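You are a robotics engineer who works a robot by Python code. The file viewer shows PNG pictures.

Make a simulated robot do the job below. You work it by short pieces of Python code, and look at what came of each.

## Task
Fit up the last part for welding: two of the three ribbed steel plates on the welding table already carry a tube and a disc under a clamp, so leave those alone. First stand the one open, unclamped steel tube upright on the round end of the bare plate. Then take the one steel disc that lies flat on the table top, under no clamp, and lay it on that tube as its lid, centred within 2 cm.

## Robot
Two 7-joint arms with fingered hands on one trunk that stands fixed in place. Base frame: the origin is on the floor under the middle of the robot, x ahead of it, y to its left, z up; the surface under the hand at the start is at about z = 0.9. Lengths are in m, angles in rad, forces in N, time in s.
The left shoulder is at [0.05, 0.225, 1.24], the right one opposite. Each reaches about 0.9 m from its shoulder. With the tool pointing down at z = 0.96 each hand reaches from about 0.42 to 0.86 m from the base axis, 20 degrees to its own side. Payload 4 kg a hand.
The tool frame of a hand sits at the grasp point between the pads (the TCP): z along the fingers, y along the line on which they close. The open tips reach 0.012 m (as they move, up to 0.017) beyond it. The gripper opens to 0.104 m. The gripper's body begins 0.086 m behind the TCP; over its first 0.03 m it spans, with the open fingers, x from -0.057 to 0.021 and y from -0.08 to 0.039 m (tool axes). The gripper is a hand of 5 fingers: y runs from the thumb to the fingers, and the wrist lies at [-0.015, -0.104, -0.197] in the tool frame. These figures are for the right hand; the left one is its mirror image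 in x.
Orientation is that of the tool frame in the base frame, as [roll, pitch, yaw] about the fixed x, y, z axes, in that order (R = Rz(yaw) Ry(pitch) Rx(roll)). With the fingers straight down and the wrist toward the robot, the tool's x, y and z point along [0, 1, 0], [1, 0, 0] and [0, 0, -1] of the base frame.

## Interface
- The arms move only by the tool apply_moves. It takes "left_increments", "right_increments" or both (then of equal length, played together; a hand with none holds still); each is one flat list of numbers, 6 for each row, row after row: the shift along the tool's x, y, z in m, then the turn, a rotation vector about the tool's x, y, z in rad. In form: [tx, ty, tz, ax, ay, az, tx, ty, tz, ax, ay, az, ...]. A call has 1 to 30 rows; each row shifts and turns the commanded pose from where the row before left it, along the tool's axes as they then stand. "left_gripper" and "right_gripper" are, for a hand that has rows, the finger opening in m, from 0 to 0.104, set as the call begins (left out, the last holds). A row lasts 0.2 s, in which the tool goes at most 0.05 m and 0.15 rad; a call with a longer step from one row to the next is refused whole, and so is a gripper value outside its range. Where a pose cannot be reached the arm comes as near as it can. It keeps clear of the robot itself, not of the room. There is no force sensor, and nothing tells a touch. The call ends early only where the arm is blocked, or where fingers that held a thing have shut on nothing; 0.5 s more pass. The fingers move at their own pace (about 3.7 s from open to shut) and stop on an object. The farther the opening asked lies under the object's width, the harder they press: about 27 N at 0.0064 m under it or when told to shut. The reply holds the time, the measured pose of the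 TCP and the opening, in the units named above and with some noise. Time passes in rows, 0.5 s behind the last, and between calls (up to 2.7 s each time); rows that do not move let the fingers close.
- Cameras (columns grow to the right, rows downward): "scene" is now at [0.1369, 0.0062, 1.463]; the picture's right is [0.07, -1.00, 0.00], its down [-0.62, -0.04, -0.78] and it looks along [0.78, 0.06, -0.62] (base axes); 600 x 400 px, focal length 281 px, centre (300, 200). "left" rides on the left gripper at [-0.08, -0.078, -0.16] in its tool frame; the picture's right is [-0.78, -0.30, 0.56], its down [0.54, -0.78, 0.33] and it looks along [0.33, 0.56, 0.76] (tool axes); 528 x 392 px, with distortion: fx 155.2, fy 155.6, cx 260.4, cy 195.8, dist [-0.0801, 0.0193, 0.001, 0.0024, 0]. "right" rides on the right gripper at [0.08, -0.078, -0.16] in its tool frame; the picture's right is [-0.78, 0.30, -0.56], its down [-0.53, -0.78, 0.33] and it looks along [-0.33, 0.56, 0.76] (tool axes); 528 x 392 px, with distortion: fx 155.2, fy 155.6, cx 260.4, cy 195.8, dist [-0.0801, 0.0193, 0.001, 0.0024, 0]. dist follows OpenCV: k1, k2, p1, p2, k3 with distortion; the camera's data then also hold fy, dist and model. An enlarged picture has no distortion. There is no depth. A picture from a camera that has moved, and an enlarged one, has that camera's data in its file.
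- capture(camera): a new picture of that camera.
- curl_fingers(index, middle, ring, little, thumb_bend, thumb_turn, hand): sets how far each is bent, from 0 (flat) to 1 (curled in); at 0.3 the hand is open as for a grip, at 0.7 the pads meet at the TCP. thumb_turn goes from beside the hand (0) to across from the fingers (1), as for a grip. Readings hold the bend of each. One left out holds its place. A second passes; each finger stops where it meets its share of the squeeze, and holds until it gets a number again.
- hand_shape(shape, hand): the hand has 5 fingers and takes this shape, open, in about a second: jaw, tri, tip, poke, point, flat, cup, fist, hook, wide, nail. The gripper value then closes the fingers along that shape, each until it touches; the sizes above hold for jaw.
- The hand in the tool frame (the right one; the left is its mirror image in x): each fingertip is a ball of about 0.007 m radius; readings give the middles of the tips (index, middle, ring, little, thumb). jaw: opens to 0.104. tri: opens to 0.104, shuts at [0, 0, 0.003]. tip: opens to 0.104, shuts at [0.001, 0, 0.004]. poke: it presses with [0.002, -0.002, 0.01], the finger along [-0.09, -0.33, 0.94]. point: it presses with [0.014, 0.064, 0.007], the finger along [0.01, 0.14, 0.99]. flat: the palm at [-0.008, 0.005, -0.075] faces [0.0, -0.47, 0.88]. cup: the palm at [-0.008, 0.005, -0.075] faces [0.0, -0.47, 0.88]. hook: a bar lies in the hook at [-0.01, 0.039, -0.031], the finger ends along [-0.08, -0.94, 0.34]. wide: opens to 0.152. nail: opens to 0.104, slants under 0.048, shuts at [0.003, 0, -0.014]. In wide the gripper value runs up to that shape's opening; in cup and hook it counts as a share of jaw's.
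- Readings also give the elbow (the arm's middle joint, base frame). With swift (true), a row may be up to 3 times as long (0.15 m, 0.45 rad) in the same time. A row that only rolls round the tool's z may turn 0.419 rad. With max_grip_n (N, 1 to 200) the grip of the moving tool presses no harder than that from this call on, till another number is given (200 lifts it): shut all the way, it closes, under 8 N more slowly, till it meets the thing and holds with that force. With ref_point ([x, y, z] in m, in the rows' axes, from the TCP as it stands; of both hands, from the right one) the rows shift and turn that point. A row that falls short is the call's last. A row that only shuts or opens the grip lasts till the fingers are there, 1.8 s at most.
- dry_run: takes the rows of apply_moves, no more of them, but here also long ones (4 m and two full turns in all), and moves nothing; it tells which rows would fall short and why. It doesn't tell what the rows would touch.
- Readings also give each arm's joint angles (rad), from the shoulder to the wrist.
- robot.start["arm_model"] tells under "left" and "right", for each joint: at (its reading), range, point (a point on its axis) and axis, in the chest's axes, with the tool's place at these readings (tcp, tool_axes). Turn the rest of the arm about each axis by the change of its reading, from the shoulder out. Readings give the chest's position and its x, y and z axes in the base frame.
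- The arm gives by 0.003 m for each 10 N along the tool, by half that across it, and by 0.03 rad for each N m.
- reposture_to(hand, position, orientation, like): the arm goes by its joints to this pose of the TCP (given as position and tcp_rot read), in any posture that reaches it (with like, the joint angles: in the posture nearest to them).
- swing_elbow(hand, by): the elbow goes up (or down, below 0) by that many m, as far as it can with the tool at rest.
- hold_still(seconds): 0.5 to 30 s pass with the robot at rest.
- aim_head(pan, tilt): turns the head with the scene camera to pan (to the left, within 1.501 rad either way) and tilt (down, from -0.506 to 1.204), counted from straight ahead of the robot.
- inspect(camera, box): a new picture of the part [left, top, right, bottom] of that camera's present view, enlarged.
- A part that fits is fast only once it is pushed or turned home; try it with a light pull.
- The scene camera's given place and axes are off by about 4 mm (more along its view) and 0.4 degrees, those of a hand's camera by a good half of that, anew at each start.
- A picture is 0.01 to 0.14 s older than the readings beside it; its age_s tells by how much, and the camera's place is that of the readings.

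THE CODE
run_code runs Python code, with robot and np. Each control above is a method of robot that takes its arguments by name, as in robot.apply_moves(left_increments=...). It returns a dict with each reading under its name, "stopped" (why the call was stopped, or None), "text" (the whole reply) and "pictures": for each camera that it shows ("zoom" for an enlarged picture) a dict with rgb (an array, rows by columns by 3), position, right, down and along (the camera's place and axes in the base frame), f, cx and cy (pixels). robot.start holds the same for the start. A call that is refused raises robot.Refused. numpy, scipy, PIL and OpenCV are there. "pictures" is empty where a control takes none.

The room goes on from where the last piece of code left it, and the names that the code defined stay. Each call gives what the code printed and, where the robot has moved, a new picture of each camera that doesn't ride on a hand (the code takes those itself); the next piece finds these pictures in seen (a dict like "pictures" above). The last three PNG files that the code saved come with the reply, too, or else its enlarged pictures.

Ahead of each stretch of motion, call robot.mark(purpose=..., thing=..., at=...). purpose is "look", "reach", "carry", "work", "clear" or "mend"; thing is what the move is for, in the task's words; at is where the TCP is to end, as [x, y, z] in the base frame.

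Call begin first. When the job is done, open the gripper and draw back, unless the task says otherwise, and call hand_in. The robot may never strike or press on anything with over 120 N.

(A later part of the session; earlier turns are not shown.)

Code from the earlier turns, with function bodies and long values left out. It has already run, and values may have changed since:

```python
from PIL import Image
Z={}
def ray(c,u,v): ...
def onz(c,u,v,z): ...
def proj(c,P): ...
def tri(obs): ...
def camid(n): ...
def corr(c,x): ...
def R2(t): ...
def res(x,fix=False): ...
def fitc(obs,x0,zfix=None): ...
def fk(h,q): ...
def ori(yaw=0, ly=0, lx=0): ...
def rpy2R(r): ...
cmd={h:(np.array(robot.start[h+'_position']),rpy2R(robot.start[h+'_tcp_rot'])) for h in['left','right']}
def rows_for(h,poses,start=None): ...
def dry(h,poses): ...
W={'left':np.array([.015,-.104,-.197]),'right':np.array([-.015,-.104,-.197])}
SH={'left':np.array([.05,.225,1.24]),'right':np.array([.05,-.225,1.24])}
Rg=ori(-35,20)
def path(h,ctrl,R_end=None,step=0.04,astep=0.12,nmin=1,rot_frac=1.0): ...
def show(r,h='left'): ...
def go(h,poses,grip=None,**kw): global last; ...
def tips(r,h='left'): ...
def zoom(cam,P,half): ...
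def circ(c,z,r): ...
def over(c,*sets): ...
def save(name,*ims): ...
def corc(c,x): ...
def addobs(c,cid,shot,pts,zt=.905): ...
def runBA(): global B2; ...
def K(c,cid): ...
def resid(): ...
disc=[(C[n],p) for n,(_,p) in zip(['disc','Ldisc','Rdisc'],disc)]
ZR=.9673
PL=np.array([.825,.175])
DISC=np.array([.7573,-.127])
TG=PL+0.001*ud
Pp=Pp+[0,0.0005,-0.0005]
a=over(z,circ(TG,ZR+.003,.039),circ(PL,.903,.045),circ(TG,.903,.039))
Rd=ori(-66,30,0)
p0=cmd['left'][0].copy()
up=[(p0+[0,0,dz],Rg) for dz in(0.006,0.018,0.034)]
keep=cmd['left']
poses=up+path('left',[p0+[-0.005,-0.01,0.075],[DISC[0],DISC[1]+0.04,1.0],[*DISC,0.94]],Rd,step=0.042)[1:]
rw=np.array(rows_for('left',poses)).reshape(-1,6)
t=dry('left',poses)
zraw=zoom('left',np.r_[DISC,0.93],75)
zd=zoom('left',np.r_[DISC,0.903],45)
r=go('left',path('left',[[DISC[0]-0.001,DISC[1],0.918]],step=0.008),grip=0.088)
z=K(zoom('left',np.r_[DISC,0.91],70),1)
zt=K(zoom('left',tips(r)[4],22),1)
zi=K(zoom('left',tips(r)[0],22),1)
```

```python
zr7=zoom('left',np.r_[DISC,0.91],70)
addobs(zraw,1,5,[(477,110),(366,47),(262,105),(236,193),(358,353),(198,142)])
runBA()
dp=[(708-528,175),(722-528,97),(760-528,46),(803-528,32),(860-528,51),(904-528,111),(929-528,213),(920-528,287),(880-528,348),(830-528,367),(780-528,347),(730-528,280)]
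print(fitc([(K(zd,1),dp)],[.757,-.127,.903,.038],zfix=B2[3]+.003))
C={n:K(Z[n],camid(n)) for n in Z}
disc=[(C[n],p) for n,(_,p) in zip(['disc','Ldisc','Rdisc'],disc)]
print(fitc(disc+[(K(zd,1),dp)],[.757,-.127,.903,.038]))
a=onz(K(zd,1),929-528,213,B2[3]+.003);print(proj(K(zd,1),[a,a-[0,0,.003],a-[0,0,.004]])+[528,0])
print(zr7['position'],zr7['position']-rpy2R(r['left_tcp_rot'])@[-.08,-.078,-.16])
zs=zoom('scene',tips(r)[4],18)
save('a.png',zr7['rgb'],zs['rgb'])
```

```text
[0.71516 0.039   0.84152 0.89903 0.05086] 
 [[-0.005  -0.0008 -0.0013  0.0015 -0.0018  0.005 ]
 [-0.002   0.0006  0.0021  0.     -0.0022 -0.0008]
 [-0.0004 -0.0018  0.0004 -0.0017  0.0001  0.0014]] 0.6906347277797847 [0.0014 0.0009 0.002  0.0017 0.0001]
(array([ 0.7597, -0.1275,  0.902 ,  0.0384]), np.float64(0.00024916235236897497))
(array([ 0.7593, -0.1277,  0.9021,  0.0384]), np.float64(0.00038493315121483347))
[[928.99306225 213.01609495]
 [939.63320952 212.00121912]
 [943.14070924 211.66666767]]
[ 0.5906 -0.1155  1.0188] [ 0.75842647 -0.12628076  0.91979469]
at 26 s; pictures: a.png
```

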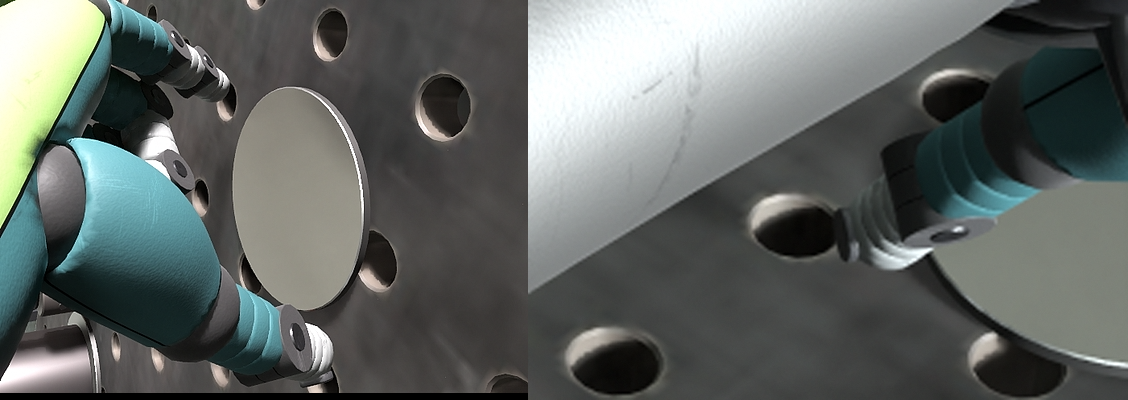

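```python
DISC=np.array([.7595,-.1275]);ZT=.899
Rd=ori(-66,30,-1.2)
D=np.array([.7563,-.1293,.9068])
robot.mark(purpose='reach',thing='steel disc',at=D.tolist())
r=go('left',path('left',[D+[0,0,.005],D],Rd,step=0.005)+[(D,Rd)])
print(tips(r))
def look(r,dz=0):
    z=K(zoom('left',np.r_[DISC,0.91+dz],70),1)
    zt=K(zoom('left',tips(r)[4],22),1);zi=K(zoom('left',tips(r)[0],22),1)
    zs=K(zoom('scene',tips(r)[4]*.6+tips(r)[0]*.4,30),0)
    save('a.png',over(z,circ(DISC,ZT+.003+dz,.0384),tips(r)),zs['rgb'])
    save('b.png',over(zt,tips(r)),over(zi,tips(r)))
    return z
V8=(look(r),r)
```

```text
stopped None t 27.9
  position [0.7584, -0.1311, 0.9102]
  tcp_rot [3.121, -0.523, 0.419]
  opening 0.0874
  bend [0.37, 0.93, 0.95, 0.96, 0.35, 0.99]
  fingertips [[0.0006, 0.0515, 0.0035], [0.0087, -0.0038, -0.0465], [0.0247, -0.0071, -0.0551], [0.0359, -0.0088, -0.0622], [0.0027, -0.0525, 0.0034]]
  joint angles [1.279, -0.243, -1.419, 0.429, 1.127, -0.59, -0.585]
  elbow [0.3742, 0.1202, 1.148]
  err [ 0.0021 -0.0018  0.0034] [ 0.    -0.001 -0.   ]
[[ 0.78096511 -0.17749384  0.90838689]
 [ 0.74217324 -0.13311985  0.95475326]
 [ 0.74952891 -0.12603825  0.9701349 ]
 [ 0.75441855 -0.1218399   0.98184837]
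 [ 0.74125453 -0.08135347  0.90766719]]
at 28 s; pictures: scene, a.png, b.png
```

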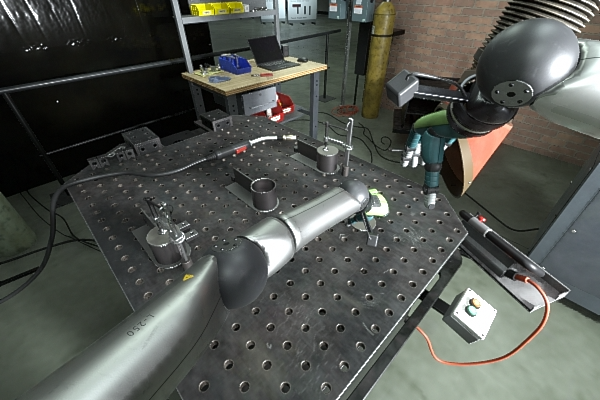

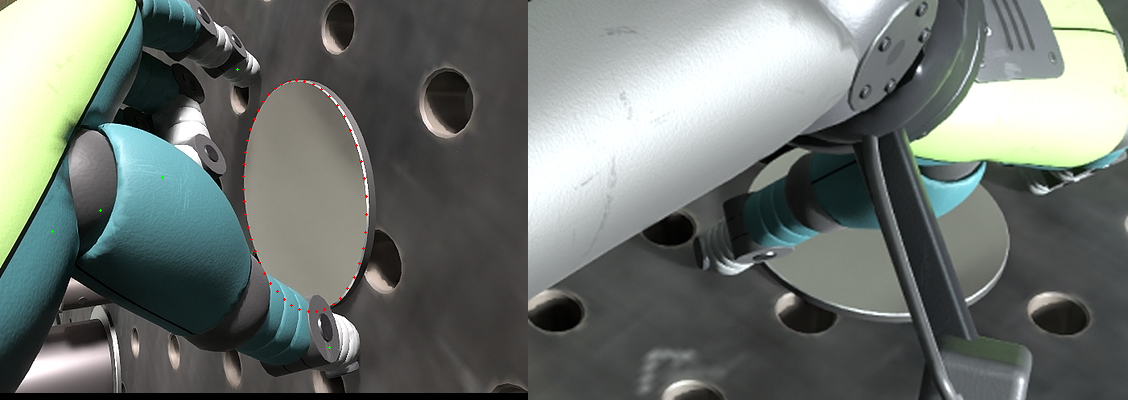

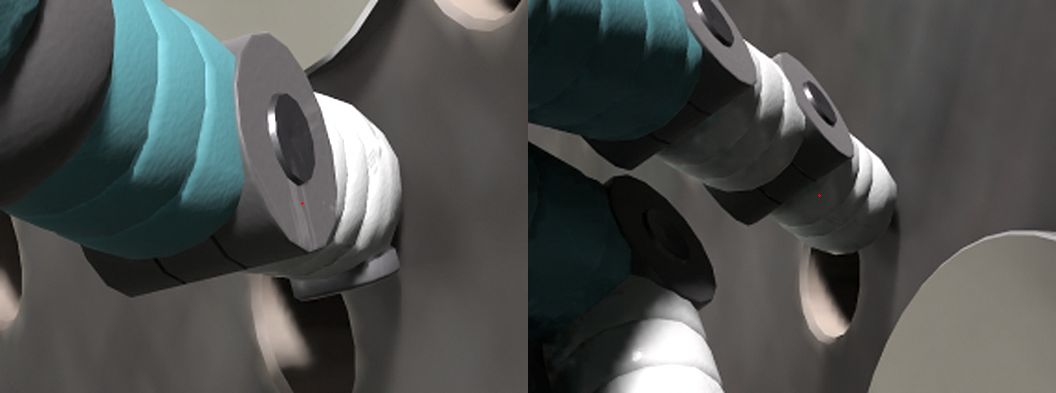

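```python
r=go('left',[cmd['left']],grip=0.0,max_grip_n=8)
print(tips(r))
V9=(look(r),r)
```

```text
stopped None t 33.2
  position [0.7586, -0.1302, 0.9081]
  tcp_rot [3.117, -0.523, 0.422]
  opening 0.0
  bend [0.76, 0.93, 0.95, 0.96, 0.51, 1.0]
  fingertips [[-0.0041, 0.0041, -0.0133], [0.0087, -0.0038, -0.0465], [0.0253, -0.0062, -0.0566], [0.0359, -0.0088, -0.0622], [-0.002, -0.0083, -0.0142]]
  joint angles [1.276, -0.239, -1.419, 0.435, 1.127, -0.585, -0.585]
  elbow [0.371, 0.1223, 1.1475]
  err [ 0.0023 -0.0009  0.0013] [-0.002 -0.001 -0.003]
[[ 0.75080009 -0.13783637  0.9176581 ]
 [ 0.74231219 -0.13209523  0.95263645]
 [ 0.74977322 -0.12584318  0.96962395]
 [ 0.75450783 -0.12071735  0.97971301]
 [ 0.74710235 -0.12588397  0.91922231]]
at 33 s; pictures: scene, a.png, b.png
```

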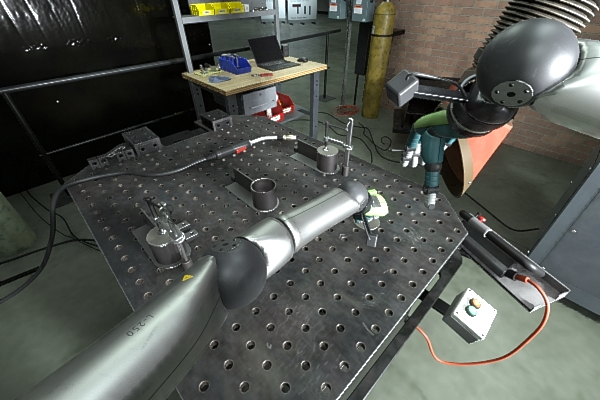

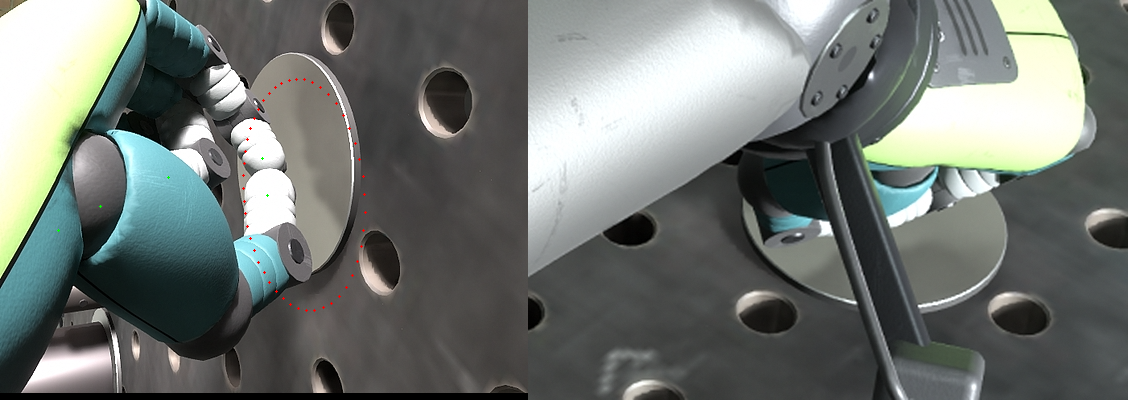

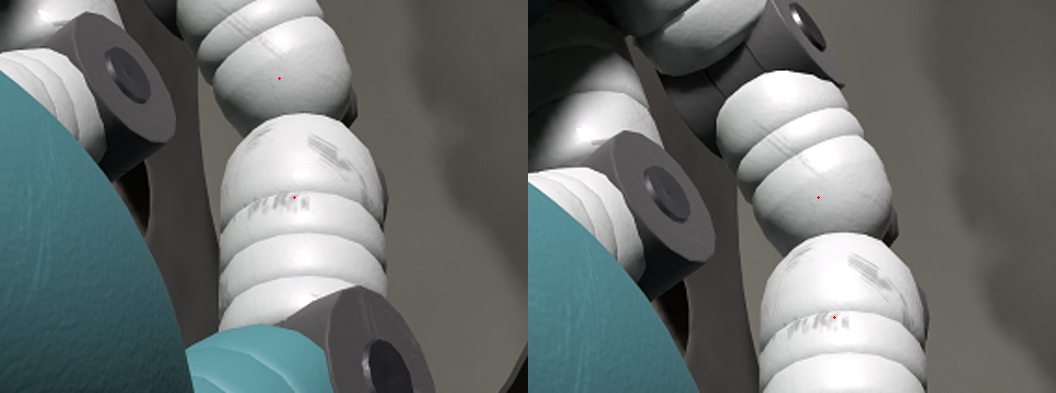

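```python
robot.mark(purpose='mend',thing='steel disc',at=(D+[0,0,.012]).tolist())
import io,contextlib
def quiet(f,*a,**k):
    with contextlib.redirect_stdout(io.StringIO()):return f(*a,**k)
ims=[];ims2=[]
for i,g in enumerate([0.05,0.064,0.072,0.08]):
    ps=path('left',[D+[0,0,.012]],step=0.004) if i==0 else [cmd['left']]
    r=quiet(go,'left',ps,grip=g)
    print(g,r['clock'],r['left_opening'],r['left_bend'],r['left_fingertips'][0],r['left_fingertips'][4])
    z=K(zoom('left',np.r_[DISC,0.92],65),1);ims.append(over(z,tips(r)))
    zs=K(zoom('scene',tips(r)[4]*.7+tips(r)[0]*.3,25),0);ims2.append(zs['rgb'])
    if i==3:V10=(z,r)
Image.fromarray(np.vstack([np.hstack(ims[:2]),np.hstack(ims[2:])])).save('a.png')
Image.fromarray(np.vstack([np.hstack(ims2[:2]),np.hstack(ims2[2:])])).save('b.png')
```

```text
0.05 34.3 0.0503 [0.59, 0.93, 0.95, 0.96, 0.38, 1.0] [-0.0008, 0.0312, -0.0137] [-0.0009, -0.0316, -0.0129]
0.064 35.1 0.0639 [0.48, 0.93, 0.95, 0.96, 0.38, 1.0] [0.0006, 0.039, -0.0015] [-0.0002, -0.0403, -0.0029]
0.072 35.9 0.0737 [0.42, 0.93, 0.95, 0.96, 0.41, 1.0] [-0.0003, 0.0434, 0.0041] [-0.0015, -0.0444, 0.0027]
0.08 36.5 0.0821 [0.39, 0.93, 0.95, 0.96, 0.39, 0.99] [-0.0004, 0.0473, 0.0043] [-0.0004, -0.0479, 0.003]
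at 37 s; pictures: scene, a.png, b.png
```

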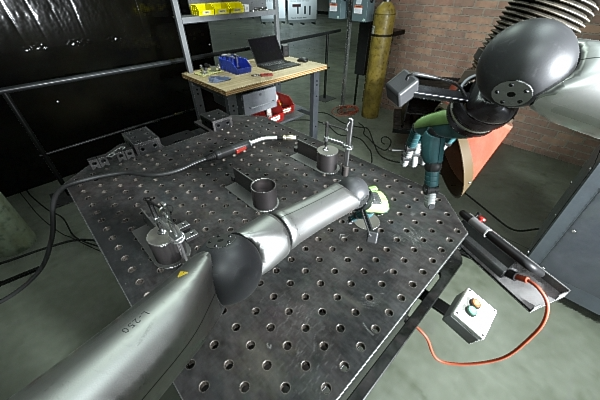

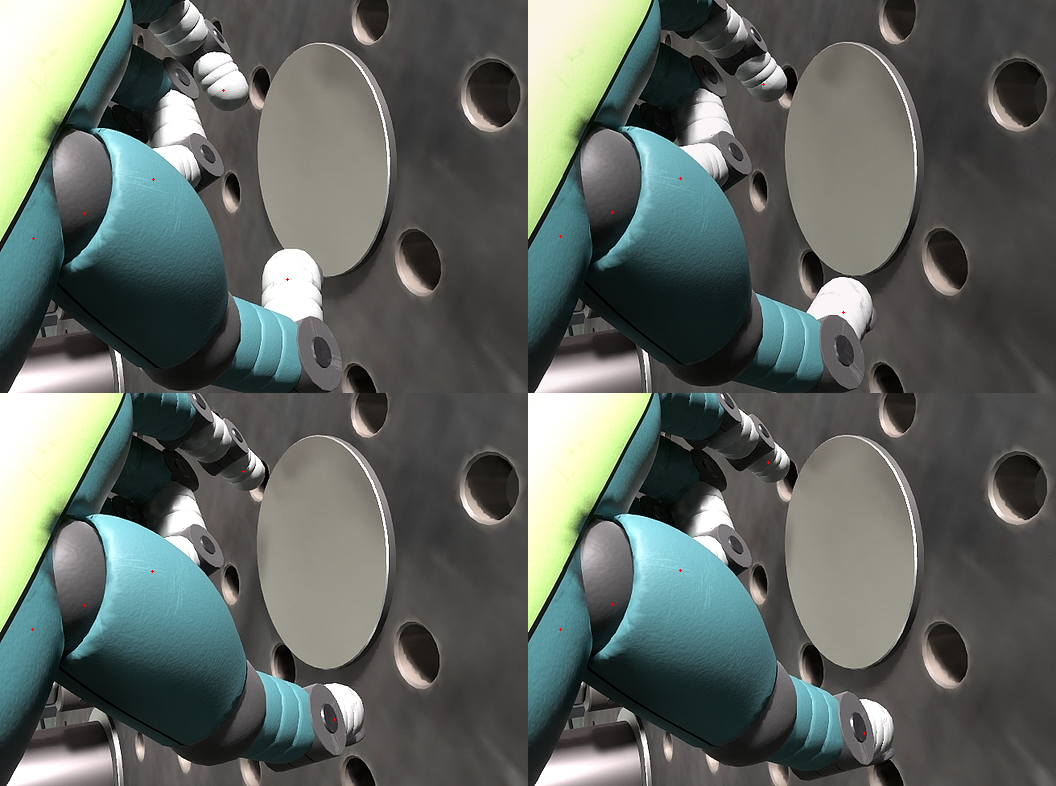

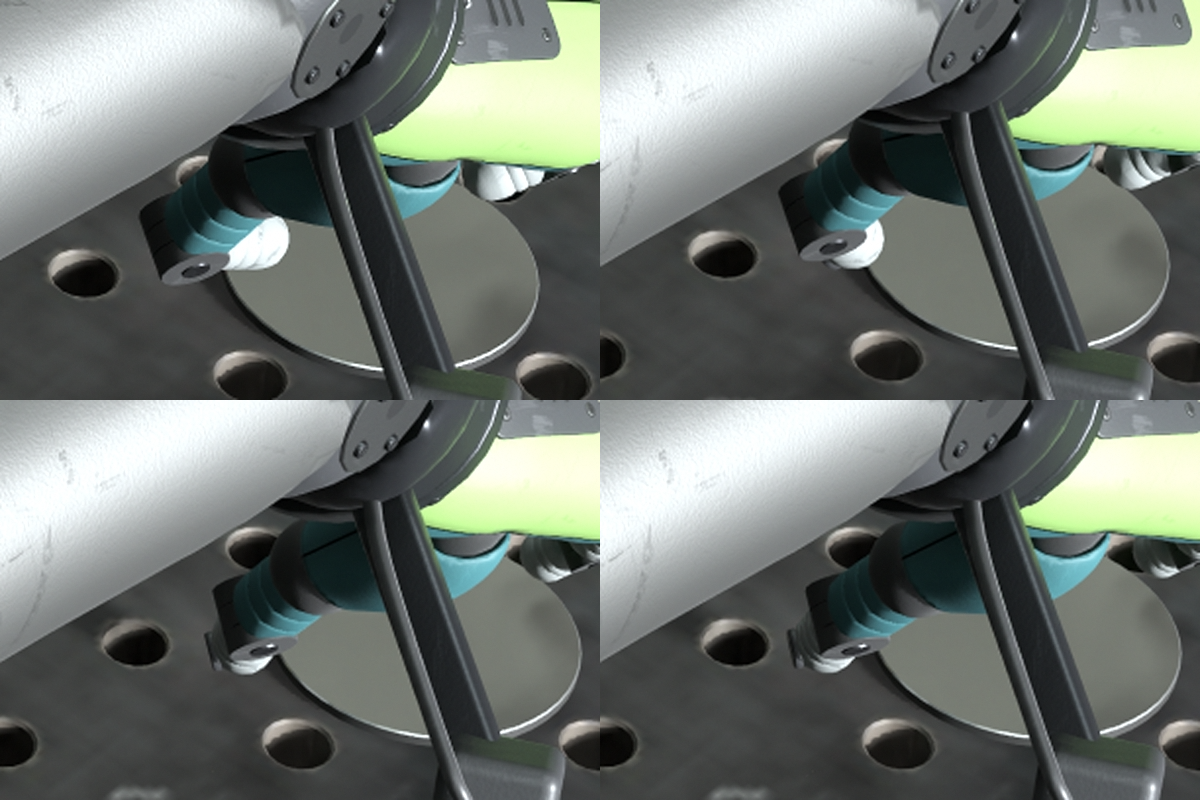

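```python
z,r=V10
def intool(c,r,u,v,x):
    R=rpy2R(r['left_tcp_rot']);o=R.T@(c['position']-np.array(r['left_position']));d=R.T@ray(c,u,v)
    return o+d*(x-o[0])/d[0]
for g,ip,dip,tt,ti in[(.0503,(321,350),(215,35),(-.0316,-.0129),(.0312,-.0137)),(.0639,(317,351),(227,38),(-.0403,-.0029),(.039,-.0015)),(.0737,(327,320),(238,39),(-.0444,.0027),(.0434,.0041)),(.0821,(329,319),(238,39),(-.0479,.003),(.0473,.0043))]:
    a=intool(z,r,*ip,-.0115)[1:];b=intool(z,r,*dip,-.0105)[1:]
    da=np.array(tt)-a;db=np.array(ti)-b
    print(g,'IP',a.round(4),np.linalg.norm(da).round(4),np.degrees(np.arctan2(da[0],da[1])).round(),'DIP',b.round(4),np.linalg.norm(db).round(4),np.degrees(np.arctan2(-db[0],db[1])).round())
zd=zoom('left',np.r_[DISC+[.005,-.01],0.903],45)
zi=zoom('left',tips(r)[0],20);zri=zoom('right',tips(r)[0],22);zsi=zoom('scene',tips(r)[0],14);zst=zoom('scene',tips(r)[4],14)
save('a.png',zd['rgb'],zi['rgb']);save('b.png',zst['rgb'],zsi['rgb'],zri['rgb'])
```

```text
0.0503 IP [-0.054  -0.0285] 0.0274 55.0 DIP [ 0.0411 -0.0253] 0.0152 40.0
0.0639 IP [-0.0542 -0.0305] 0.0309 27.0 DIP [ 0.0434 -0.018 ] 0.0171 15.0
0.0737 IP [-0.0473 -0.0207] 0.0236 7.0 DIP [ 0.0468 -0.0104] 0.0149 13.0
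0.0821 IP [-0.0471 -0.0195] 0.0225 -2.0 DIP [ 0.0468 -0.0104] 0.0147 -2.0
at 37 s; pictures: a.png, b.png
```

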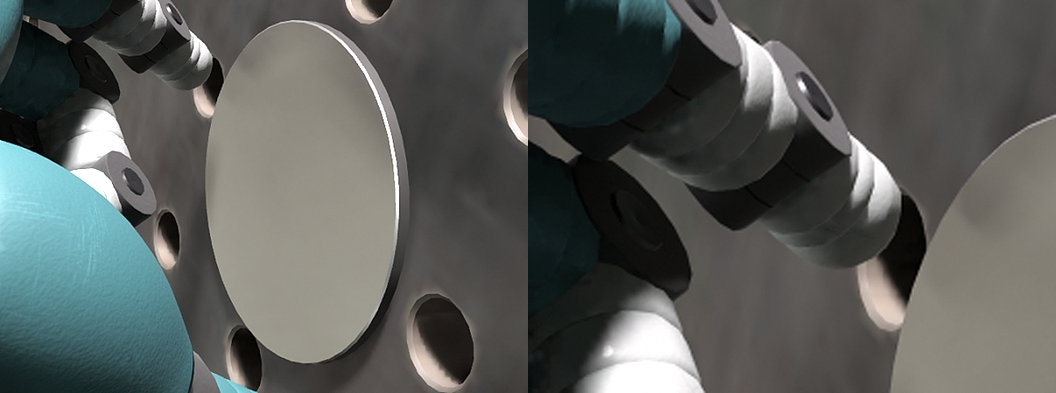

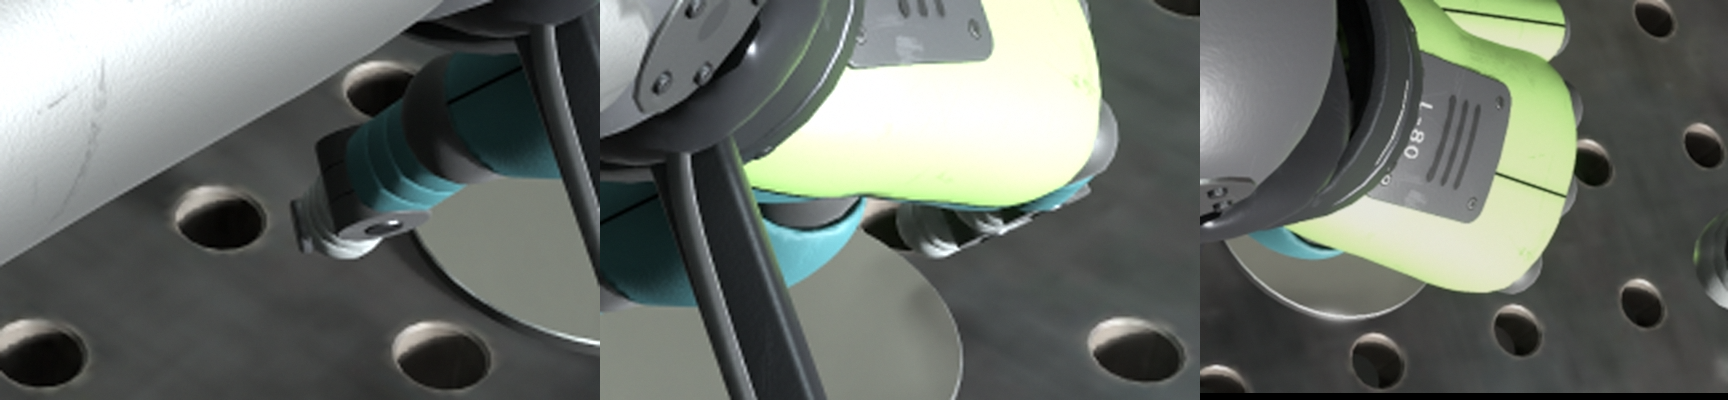

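```python
dp=[(205,180),(219,92),(255,37),(298,20),(342,40),(378,101),(399,200),(388,278),(352,341),(308,363),(260,342),(222,280)]
f=fitc([(K(zd,1),dp)],[.757,-.127,.903,.038],zfix=B2[3]+.003);print(f)
DISC=f[0][:2]
for yaw,ly,lx in[(-66,30,-1),(-66,32,-1),(-68,33,-1),(-68,35,-1),(-70,35,-1),(-72,38,-1)]:
    P=np.r_[DISC,.898]+0.002*ori(yaw)[:,0]
    print(yaw,ly,lx,round(np.linalg.norm(P+ori(yaw,ly,lx)@W['left']-SH['left']),4),dry('left',[(P,ori(yaw,ly,lx))]).split('\n')[0], (P+ori(yaw,ly,lx)@[-.08,-.078,-.16]).round(3))
print(np.linalg.norm(D+Rd@W['left']-SH['left']))
show(r)
```

```text
(array([ 0.7632, -0.1391,  0.902 ,  0.0383]), np.float64(0.0002409582761057317))
-66 30 -1 0.6856 left hand would fall short: row 1 (row 1: the arm is stretched; short by 0.009 m and 0.0 rad; no clear posture reaches the last pose from here) [ 0.596 -0.125  0.995]
-66 32 -1 0.6826 left hand would fall short: row 1 (row 1: joint 2 at its end (1 is at the shoulder); short by 0.003 m and 0.0 rad; no clear posture reaches the last pose from here) [ 0.593 -0.126  0.99 ]
-68 33 -1 0.6811 every row is in reach [ 0.592 -0.121  0.987]
-68 35 -1 0.6782 every row is in reach [ 0.59  -0.122  0.982]
-70 35 -1 0.6782 every row is in reach [ 0.59  -0.116  0.982]
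-72 38 -1 0.6738 every row is in reach [ 0.587 -0.111  0.974]
0.6716931824588985
stopped None t 36.5
  position [0.7583, -0.1306, 0.9204]
  tcp_rot [3.116, -0.521, 0.423]
  opening 0.0821
  bend [0.39, 0.93, 0.95, 0.96, 0.39, 0.99]
  fingertips [[-0.0004, 0.0473, 0.0043], [0.0087, -0.0038, -0.0465], [0.0247, -0.0067, -0.0554], [0.0359, -0.0088, -0.0622], [-0.0004, -0.0479, 0.003]]
  joint angles [1.292, -0.218, -1.421, 0.48, 1.112, -0.609, -0.55]
  elbow [0.3744, 0.1345, 1.1508]
  err [ 0.002  -0.0013  0.0016] [-0.003 -0.003 -0.004]
at 37 s; pictures: scene
```

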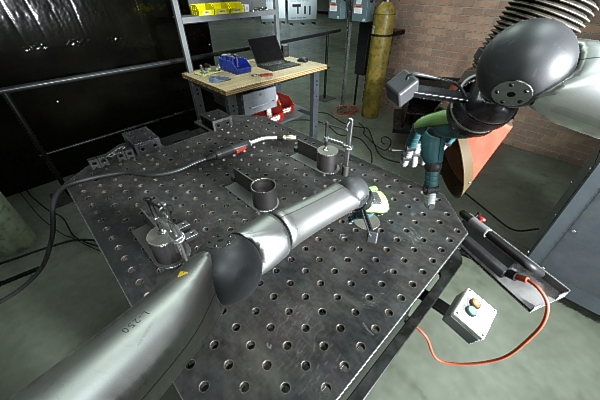

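```python
Rd=ori(-66,32,-0.8)
D=np.array([DISC[0]-.0036,DISC[1]+.0006,.9092])
E=D-0.07*ori(-66)[:,1]
print(dry('left',[(D,Rd),(E,Rd),(E+[0,0,.01],ori(-25,0,0)),(E-[0,0,.012],ori(-25,0,0))]))
robot.mark(purpose='mend',thing='steel disc',at=E.tolist())
r=go('left',path('left',[D+[0,0,.01],D+[0,0,.006],D],Rd,step=0.006),grip=0.084)
print(tips(r)[[0,4]])
z=K(zoom('left',np.r_[DISC,0.91],70),1);a=over(z,circ(DISC,ZT+.003,.0384),tips(r))
r=go('left',path('left',[E],step=0.012),grip=0.075)
print(tips(r)[[0,4]])
DISC=DISC+(E-D)[:2]
V11=(look(r),r);save('c.png',a)
```

```text
every row is in reach
left fingertips at the last pose, as now bent (base frame): [[0.775, -0.095, 0.894], [0.733, -0.066, 0.945], [0.737, -0.05, 0.953], [0.739, -0.039, 0.96], [0.689, -0.055, 0.895]]
stopped None t 37.7
  position [0.7619, -0.1409, 0.9106]
  tcp_rot [3.134, -0.557, 0.414]
  opening 0.0857
  bend [0.37, 0.93, 0.95, 0.96, 0.37, 0.99]
  fingertips [[-0.0004, 0.0494, 0.004], [0.0087, -0.0038, -0.0465], [0.0247, -0.0067, -0.0554], [0.0359, -0.0088, -0.0622], [0.0009, -0.051, 0.0025]]
  joint angles [1.283, -0.307, -1.412, 0.332, 1.119, -0.565, -0.623]
  elbow [0.3646, 0.0991, 1.1523]
  err [ 0.0023 -0.0024  0.0014] [ 0.004 -0.002  0.004]
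[[ 0.7832275  -0.18551888  0.90731164]
 [ 0.74348897 -0.09330595  0.90862504]]
stopped None t 39.7
  position [0.7329, -0.0767, 0.9108]
  tcp_rot [3.129, -0.559, 0.413]
  opening 0.0753
  bend [0.4, 0.93, 0.95, 0.96, 0.41, 0.99]
  fingertips [[-0.0001, 0.0466, 0.0035], [0.0087, -0.0038, -0.0465], [0.0254, -0.0075, -0.0557], [0.0367, -0.0079, -0.0623], [0.0013, -0.0459, 0.003]]
  joint angles [1.278, 0.058, -1.525, 0.934, 0.906, -0.654, -0.236]
  elbow [0.3859, 0.2241, 1.138]
  err [ 0.0018 -0.0021  0.0016] [-0.002  0.     0.005]
[[ 0.75295683 -0.11883289  0.90827743]
 [ 0.71724159 -0.03349327  0.90845627]]
at 40 s; pictures: scene, a.png, b.png, c.png
```

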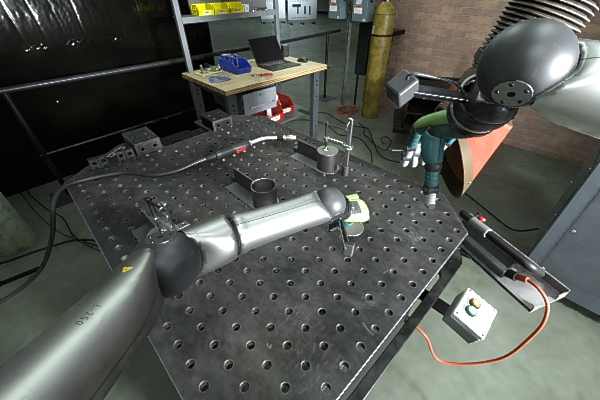

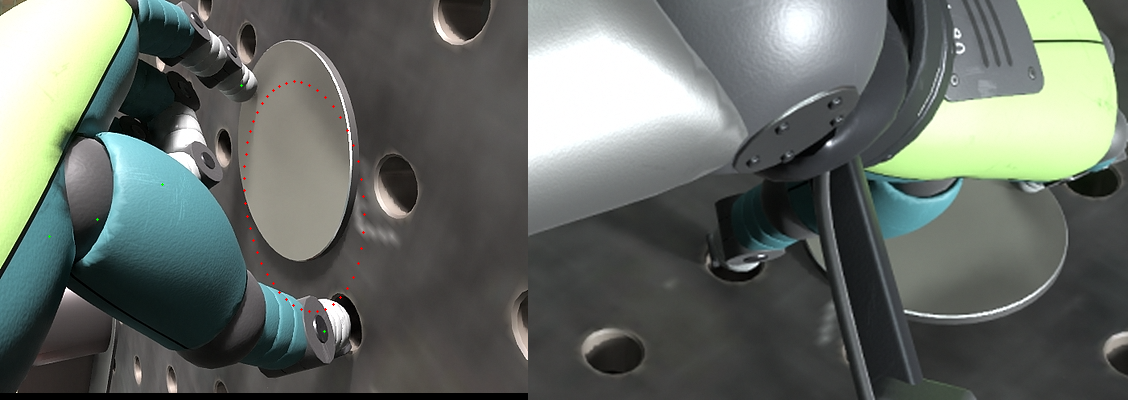

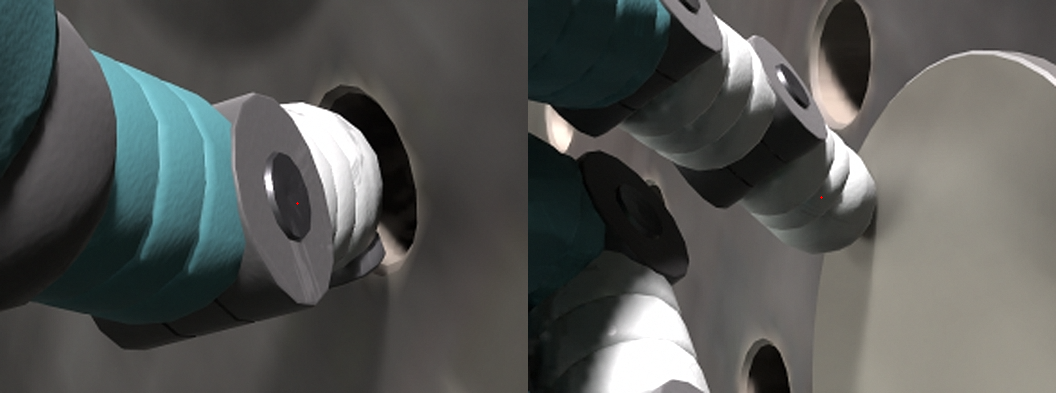

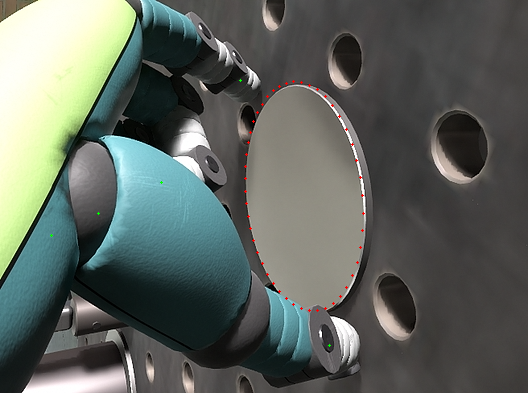

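```python
z,r=V11
dp=[(247,150),(256,82),(275,50),(299,40),(325,58),(343,98),(352,165),(343,220),(322,252),(300,260),(272,243),(254,203)]
f=fitc([(z,dp)],[.74,-.09,.903,.038],zfix=B2[3]+.003);print(f)
DISC=f[0][:2]
for yaw,ly,lx in[(-25,0,0),(-30,0,0),(-35,0,0),(-40,5,0),(-40,10,0)]:
    P=np.r_[DISC,.899]
    print(yaw,ly,lx,round(np.linalg.norm(P+ori(yaw,ly,lx)@W['left']-SH['left']),4),dry('left',[(P+[0,0,.02],ori(yaw,ly,lx)),(P,ori(yaw,ly,lx))]).split('\n')[0])
zs=zoom('scene',np.r_[TG,.95],32);zr_=zoom('right',np.r_[TG,.95],30)
save('a.png',zs['rgb'],zr_['rgb'])
for yaw,ly,lx in[(0,0,0),(-10,0,0),(-10,0,-2),(-15,5,0),(-20,10,0)]:
    P=np.r_[.828,.175,.976]
    print(yaw,ly,lx,round(np.linalg.norm(P+ori(yaw,ly,lx)@W['left']-SH['left']),4),dry('left',[(P+[0,0,.02],ori(yaw,ly,lx)),(P,ori(yaw,ly,lx))]).split('\n')[0])
```

```text
(array([ 0.7327, -0.09  ,  0.902 ,  0.0363]), np.float64(0.001168703303141464))
-25 0 0 0.6639 every row is in reach
-30 0 0 0.6659 every row is in reach
-35 0 0 0.6687 every row is in reach
-40 5 0 0.667 every row is in reach
-40 10 0 0.6624 every row is in reach
0 0 0 0.6782 every row is in reach
-10 0 0 0.6817 every row is in reach
-10 0 -2 0.6754 every row is in reach
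-15 5 0 0.6807 every row is in reach
-20 10 0 0.6778 every row is in reach
at 40 s; pictures: scene, a.png
```

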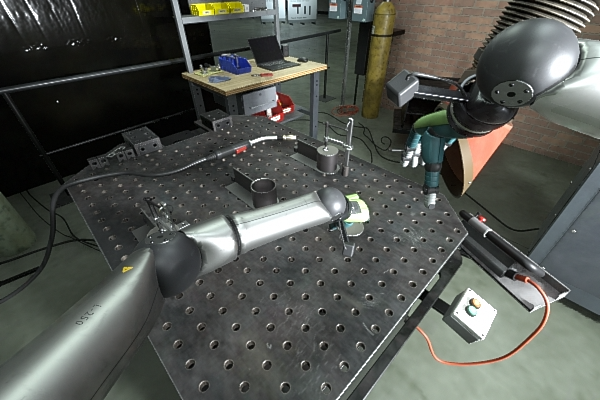

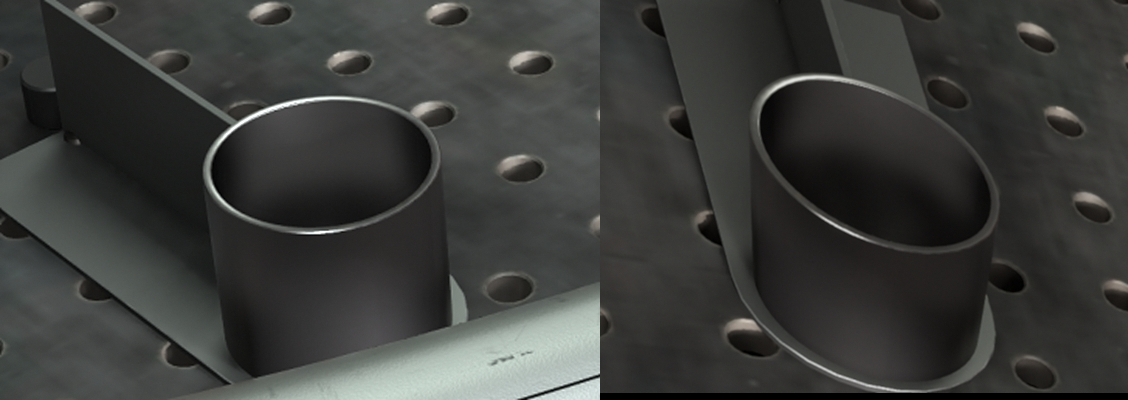

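```python
TT=fitc([(K(zs,0),[(203,172),(240,118),(325,96),(410,115),(441,158),(405,212),(313,234),(235,215)]),(K(zr_,2),[(750-600,118),(770-600,84),(815-600,74),(920-600,102),(985-600,162),(999-600,205),(975-600,244),(930-600,253),(830-600,225),(765-600,163)])],[.83,.17,.97,.038]);print('tube',TT)
Rd=ori(-25,0,0)
DISC=np.array([.738,-.088])
robot.mark(purpose='reach',thing='steel disc',at=[*DISC.tolist(),.904])
r=go('left',path('left',[E+[0,0,.012],[DISC[0]-.0015,DISC[1]+.001,.918]],Rd,step=0.006,astep=.14),grip=0.065)
print(tips(r)[[0,4]])
zd=zoom('left',np.r_[DISC,0.905],58);zs=zoom('scene',np.r_[DISC,.905],28);zrr=zoom('right',np.r_[DISC,.905],22)
save('a.png',zd['rgb'],zs['rgb']);save('b.png',zrr['rgb'])
```

```text
tube (array([0.8287, 0.1747, 0.9686, 0.0391]), np.float64(0.0006595392042684315))
stopped None t 42.0
  position [0.737, -0.0887, 0.919]
  tcp_rot [3.139, -0.003, 1.133]
  opening 0.0679
  bend [0.47, 0.93, 0.95, 0.96, 0.42, 1.0]
  fingertips [[-0.0005, 0.0387, -0.0003], [0.0085, -0.0039, -0.0466], [0.0254, -0.0075, -0.0557], [0.0367, -0.0079, -0.0623], [0.0004, -0.0392, 0.0]]
  joint angles [1.319, -0.117, -1.414, 0.583, 1.07, -0.843, 0.347]
  elbow [0.3831, 0.1664, 1.1571]
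  err [ 0.0005 -0.0017  0.001 ] [-0.003  0.003  0.001]
[[ 0.77183683 -0.1055602   0.91939883]
 [ 0.70166685 -0.07171888  0.91889957]]
at 42 s; pictures: scene, a.png, b.png
```

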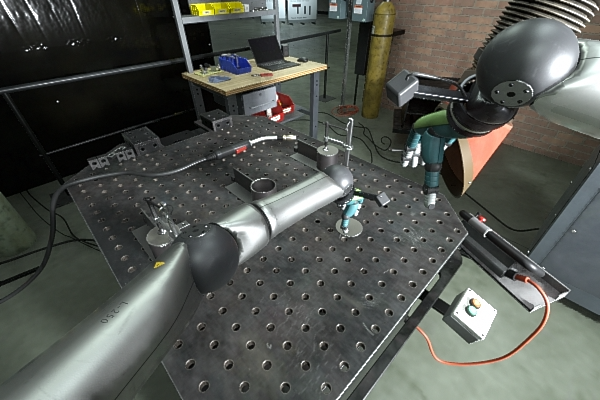

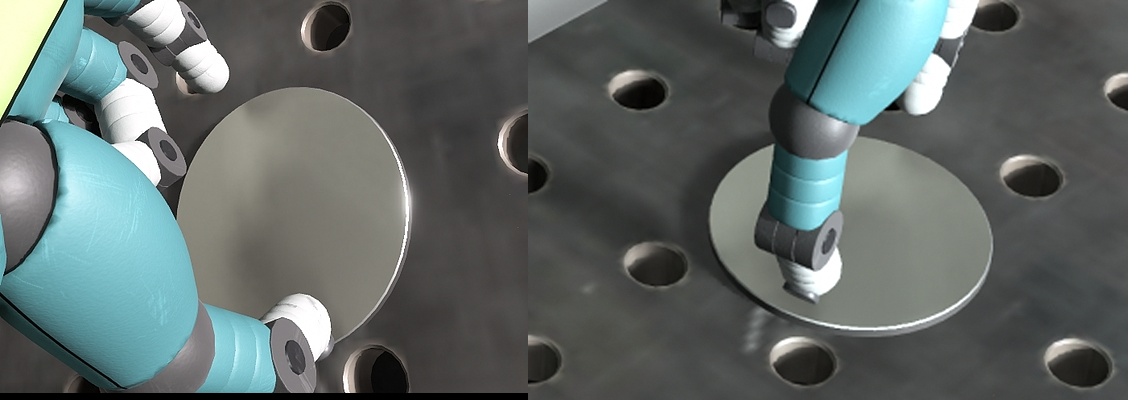

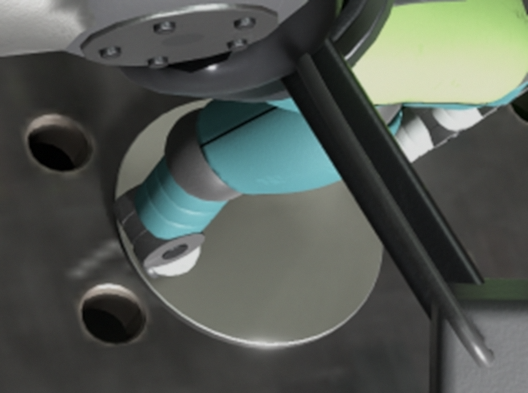

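```python
dp=[(177,215),(192,160),(240,106),(302,87),(360,106),(397,155),(408,215),(394,275),(358,322)]
ds=[(710-528,215),(735-528,166),(880-528,139),(960-528,181),(993-528,243),(965-528,301),(875-528,330),(770-528,302),(725-528,260)]
print(fitc([(K(zd,1),dp)],[.74,-.09,.903,.038],zfix=B2[3]+.003))
print(fitc([(zd,dp)],[.74,-.09,.903,.038],zfix=B2[3]+.003))
print(fitc([(K(zs,0),ds)],[.74,-.09,.903,.038],zfix=B2[3]+.003))
print(fitc([(K(zs,0),ds),(K(zd,1),dp)],[.74,-.09,.903,.038]))
print('tcp now',zd['position']-rpy2R(r['left_tcp_rot'])@[-.08,-.078,-.16])
print('IP',tri([(K(zd,1),295,356),(K(zs,0),829-528,241),(K(zrr,2),175,253)]))
print('index ball',tri([(K(zd,1),209,74),(K(zs,0),921-528,96)]))
print(proj(K(zd,1),tips(r)[[0,4]]),proj(zd,tips(r)[[0,4]]),proj(K(zs,0),tips(r)[[0,4]])+[528,0])
zt=zoom('left',tips(r)[4],20);zi=zoom('left',tips(r)[0],20);zst=zoom('scene',tips(r)[4],12);zsi=zoom('scene',tips(r)[0],12)
save('a.png',over(K(zt,1),tips(r)),over(K(zi,1),tips(r)));save('b.png',over(K(zst,0),tips(r)),over(K(zsi,0),tips(r)))
```

```text
(array([ 0.7345, -0.0847,  0.902 ,  0.0383]), np.float64(0.00022236371014250337))
(array([ 0.7321, -0.0866,  0.902 ,  0.0384]), np.float64(0.00021852927160193733))
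(array([ 0.7335, -0.0863,  0.902 ,  0.0384]), np.float64(0.00030916955043436745))
(array([ 0.7343, -0.0856,  0.9019,  0.0382]), np.float64(0.0006878899852731696))
tcp now [ 0.73783779 -0.08755453  0.91984348]
IP (array([ 0.68942999, -0.07373817,  0.93933453]), [np.float64(0.0011040608931622304), np.float64(0.0005013381068655112), np.float64(0.0006465152926312485)])
index ball (array([ 0.76938898, -0.10530451,  0.92142681]), [np.float64(0.0013711158865492325), np.float64(0.0013711158865491876)])
[[213.13029232  71.7273143 ]
 [301.98365778 324.97516193]] [[205.21828007  73.46125867]
 [291.5219085  323.84093256]] [[917.89775283  91.39606914]
 [810.14378039 262.71965573]]
at 42 s; pictures: a.png, b.png
```

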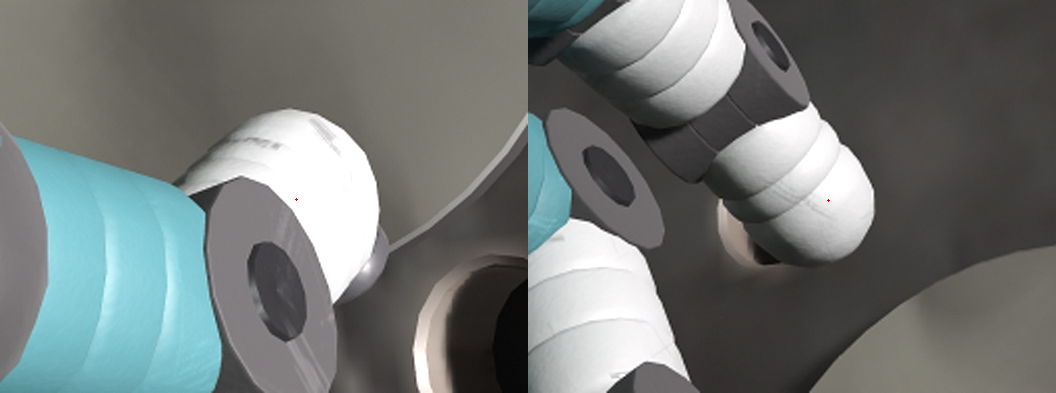

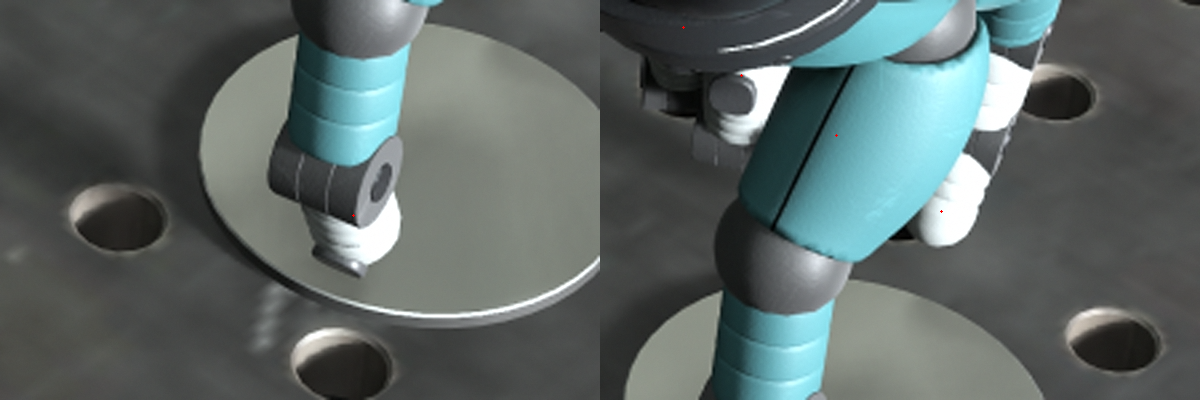

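```python
DISC=np.array([.7343,-.0852])
D=np.array([.7333,-.0846,.904])
def look(r,dz=0,tag=''):
    z=K(zoom('left',np.r_[DISC,0.905+dz],58),1)
    zs=K(zoom('scene',np.r_[DISC,.905+dz],24),0)
    zt=K(zoom('left',tips(r)[4],20),1);zi=K(zoom('left',tips(r)[0],20),1)
    save('a.png',over(z,circ(DISC,ZT+.003+dz,.0384),tips(r)),zs['rgb'])
    save('b.png',over(zt,tips(r)),over(zi,tips(r)))
    return z,zs
r=go('left',path('left',[D+[0,0,.012],D+[0,0,.008],D],step=0.005)+[(D,Rd)])
print(tips(r)[[0,4]])
V12=(look(r),r)
```

```text
stopped None t 43.2
  position [0.7352, -0.0853, 0.9071]
  tcp_rot [-3.139, 0.0, 1.132]
  opening 0.0649
  bend [0.47, 0.93, 0.95, 0.96, 0.4, 1.0]
  fingertips [[0.0002, 0.0413, -0.0011], [0.0091, -0.0047, -0.047], [0.0245, -0.0065, -0.0545], [0.0362, -0.008, -0.0611], [0.0, -0.0399, -0.0019]]
  joint angles [1.302, -0.113, -1.415, 0.583, 1.061, -0.833, 0.347]
  elbow [0.3864, 0.1652, 1.1522]
  err [ 0.0019 -0.0007  0.0031] [0.003 0.    0.002]
[[ 0.77267482 -0.10266641  0.90809292]
 [ 0.69908456 -0.06835063  0.90910344]]
at 43 s; pictures: scene, a.png, b.png
```

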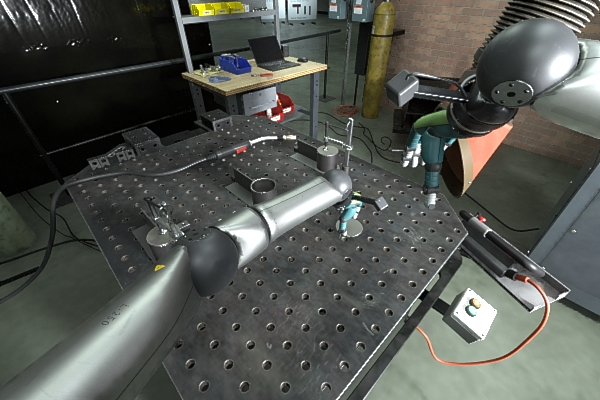

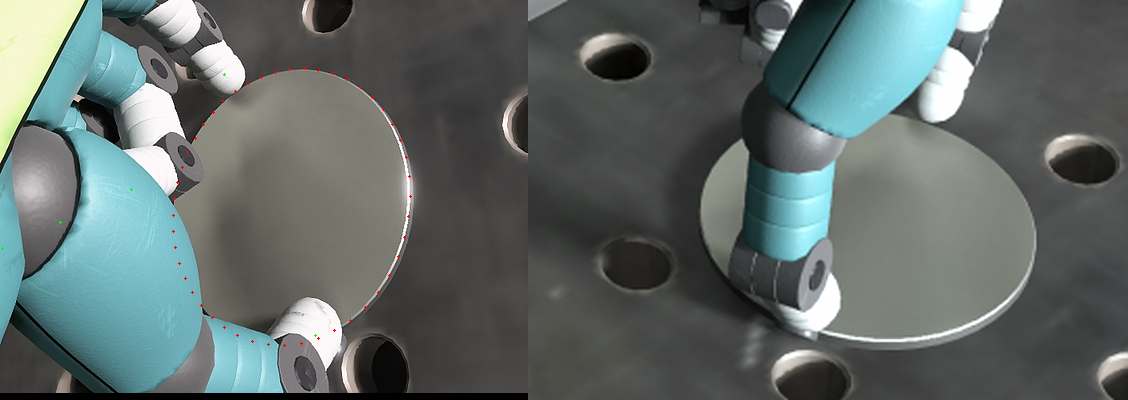

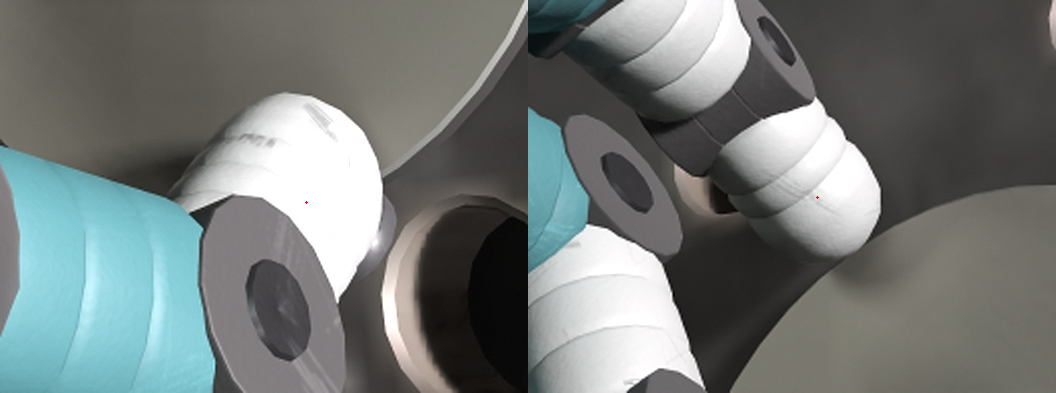

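```python
Rd=ori(-25,0,0.7)
D=np.array([.7330,-.0845,.8998])
r=go('left',[(D+[0,0,.0008],Rd),(D,Rd),(D,Rd)],grip=0.058,max_grip_n=12)
print(tips(r)[[0,4]])
V13=(look(r),r)
```

```text
stopped None t 44.3
  position [0.734, -0.0865, 0.9066]
  tcp_rot [-3.133, 0.003, 1.13]
  opening 0.0627
  bend [0.5, 0.97, 0.99, 1.0, 0.39, 1.0]
  fingertips [[0.0004, 0.0367, -0.0025], [0.0091, -0.0037, -0.0527], [0.0245, -0.0068, -0.0607], [0.0363, -0.007, -0.0672], [0.0002, -0.0393, -0.0029]]
  joint angles [1.3, -0.126, -1.407, 0.559, 1.072, -0.833, 0.326]
  elbow [0.381, 0.1613, 1.15]
  err [ 0.001  -0.002   0.0068] [-0.004 -0.003  0.004]
[[ 0.76738359 -0.10179931  0.90878335]
 [ 0.69856993 -0.06955385  0.90983697]]
at 44 s; pictures: scene, a.png, b.png
```

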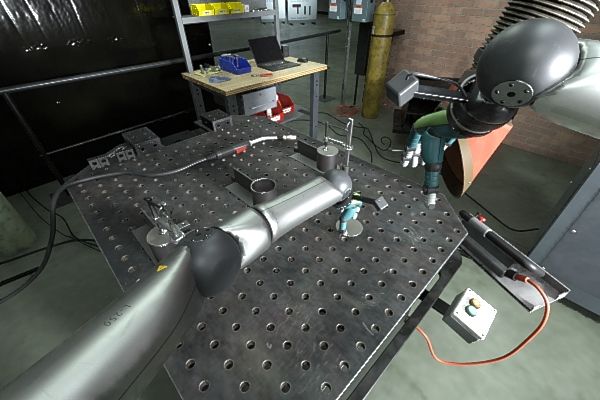

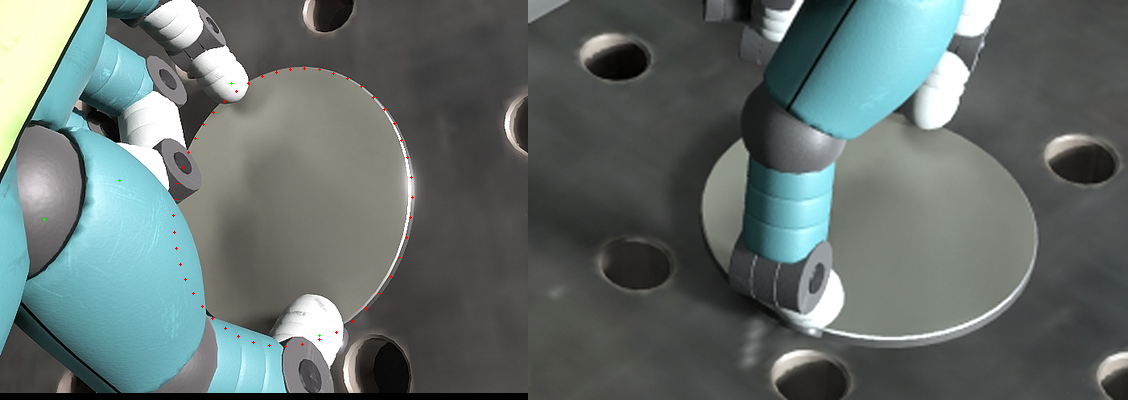

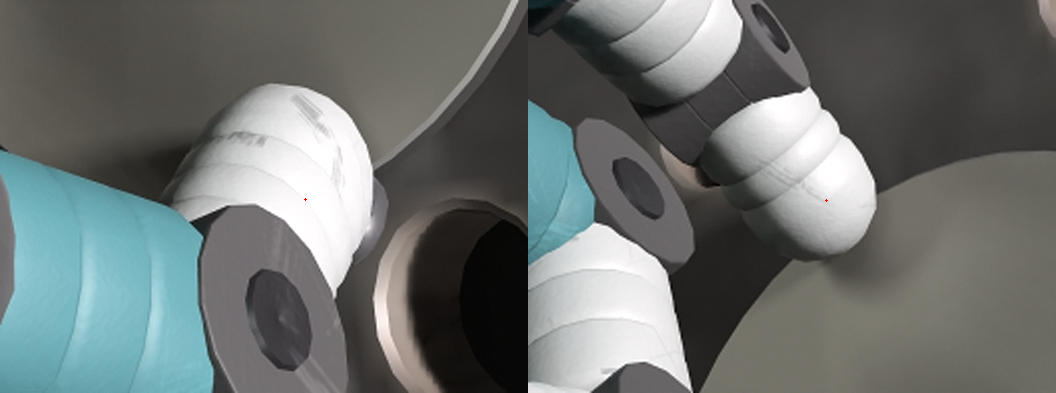

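```python
robot.mark(purpose='carry',thing='steel disc',at=[.828,.175,.976])
r=go('left',[(D+[0,0,dz],Rd) for dz in(.0005,.001,.002,.003,.004,.005,.007,.009,.012)],grip=0.055,max_grip_n=12)
print(tips(r)[[0,4]])
V14=(look(r,dz=r['left_position'][2]-.9066),r)
```

```text
stopped None t 46.4
  position [0.7341, -0.0858, 0.9125]
  tcp_rot [-3.131, 0.003, 1.132]
  opening 0.0632
  bend [0.5, 1.0, 1.0, 1.0, 0.4, 1.0]
  fingertips [[0.0004, 0.0367, -0.0025], [0.0084, -0.0019, -0.0592], [0.0247, -0.0044, -0.0661], [0.0376, -0.0053, -0.0707], [0.0002, -0.0393, -0.0029]]
  joint angles [1.307, -0.11, -1.405, 0.592, 1.065, -0.85, 0.344]
  elbow [0.3864, 0.1669, 1.1518]
  err [ 0.0011 -0.0013  0.0007] [-0.002 -0.003  0.002]
[[ 0.76751792 -0.10103454  0.91460991]
 [ 0.69864214 -0.06892732  0.91581551]]
at 46 s; pictures: scene, a.png, b.png
```

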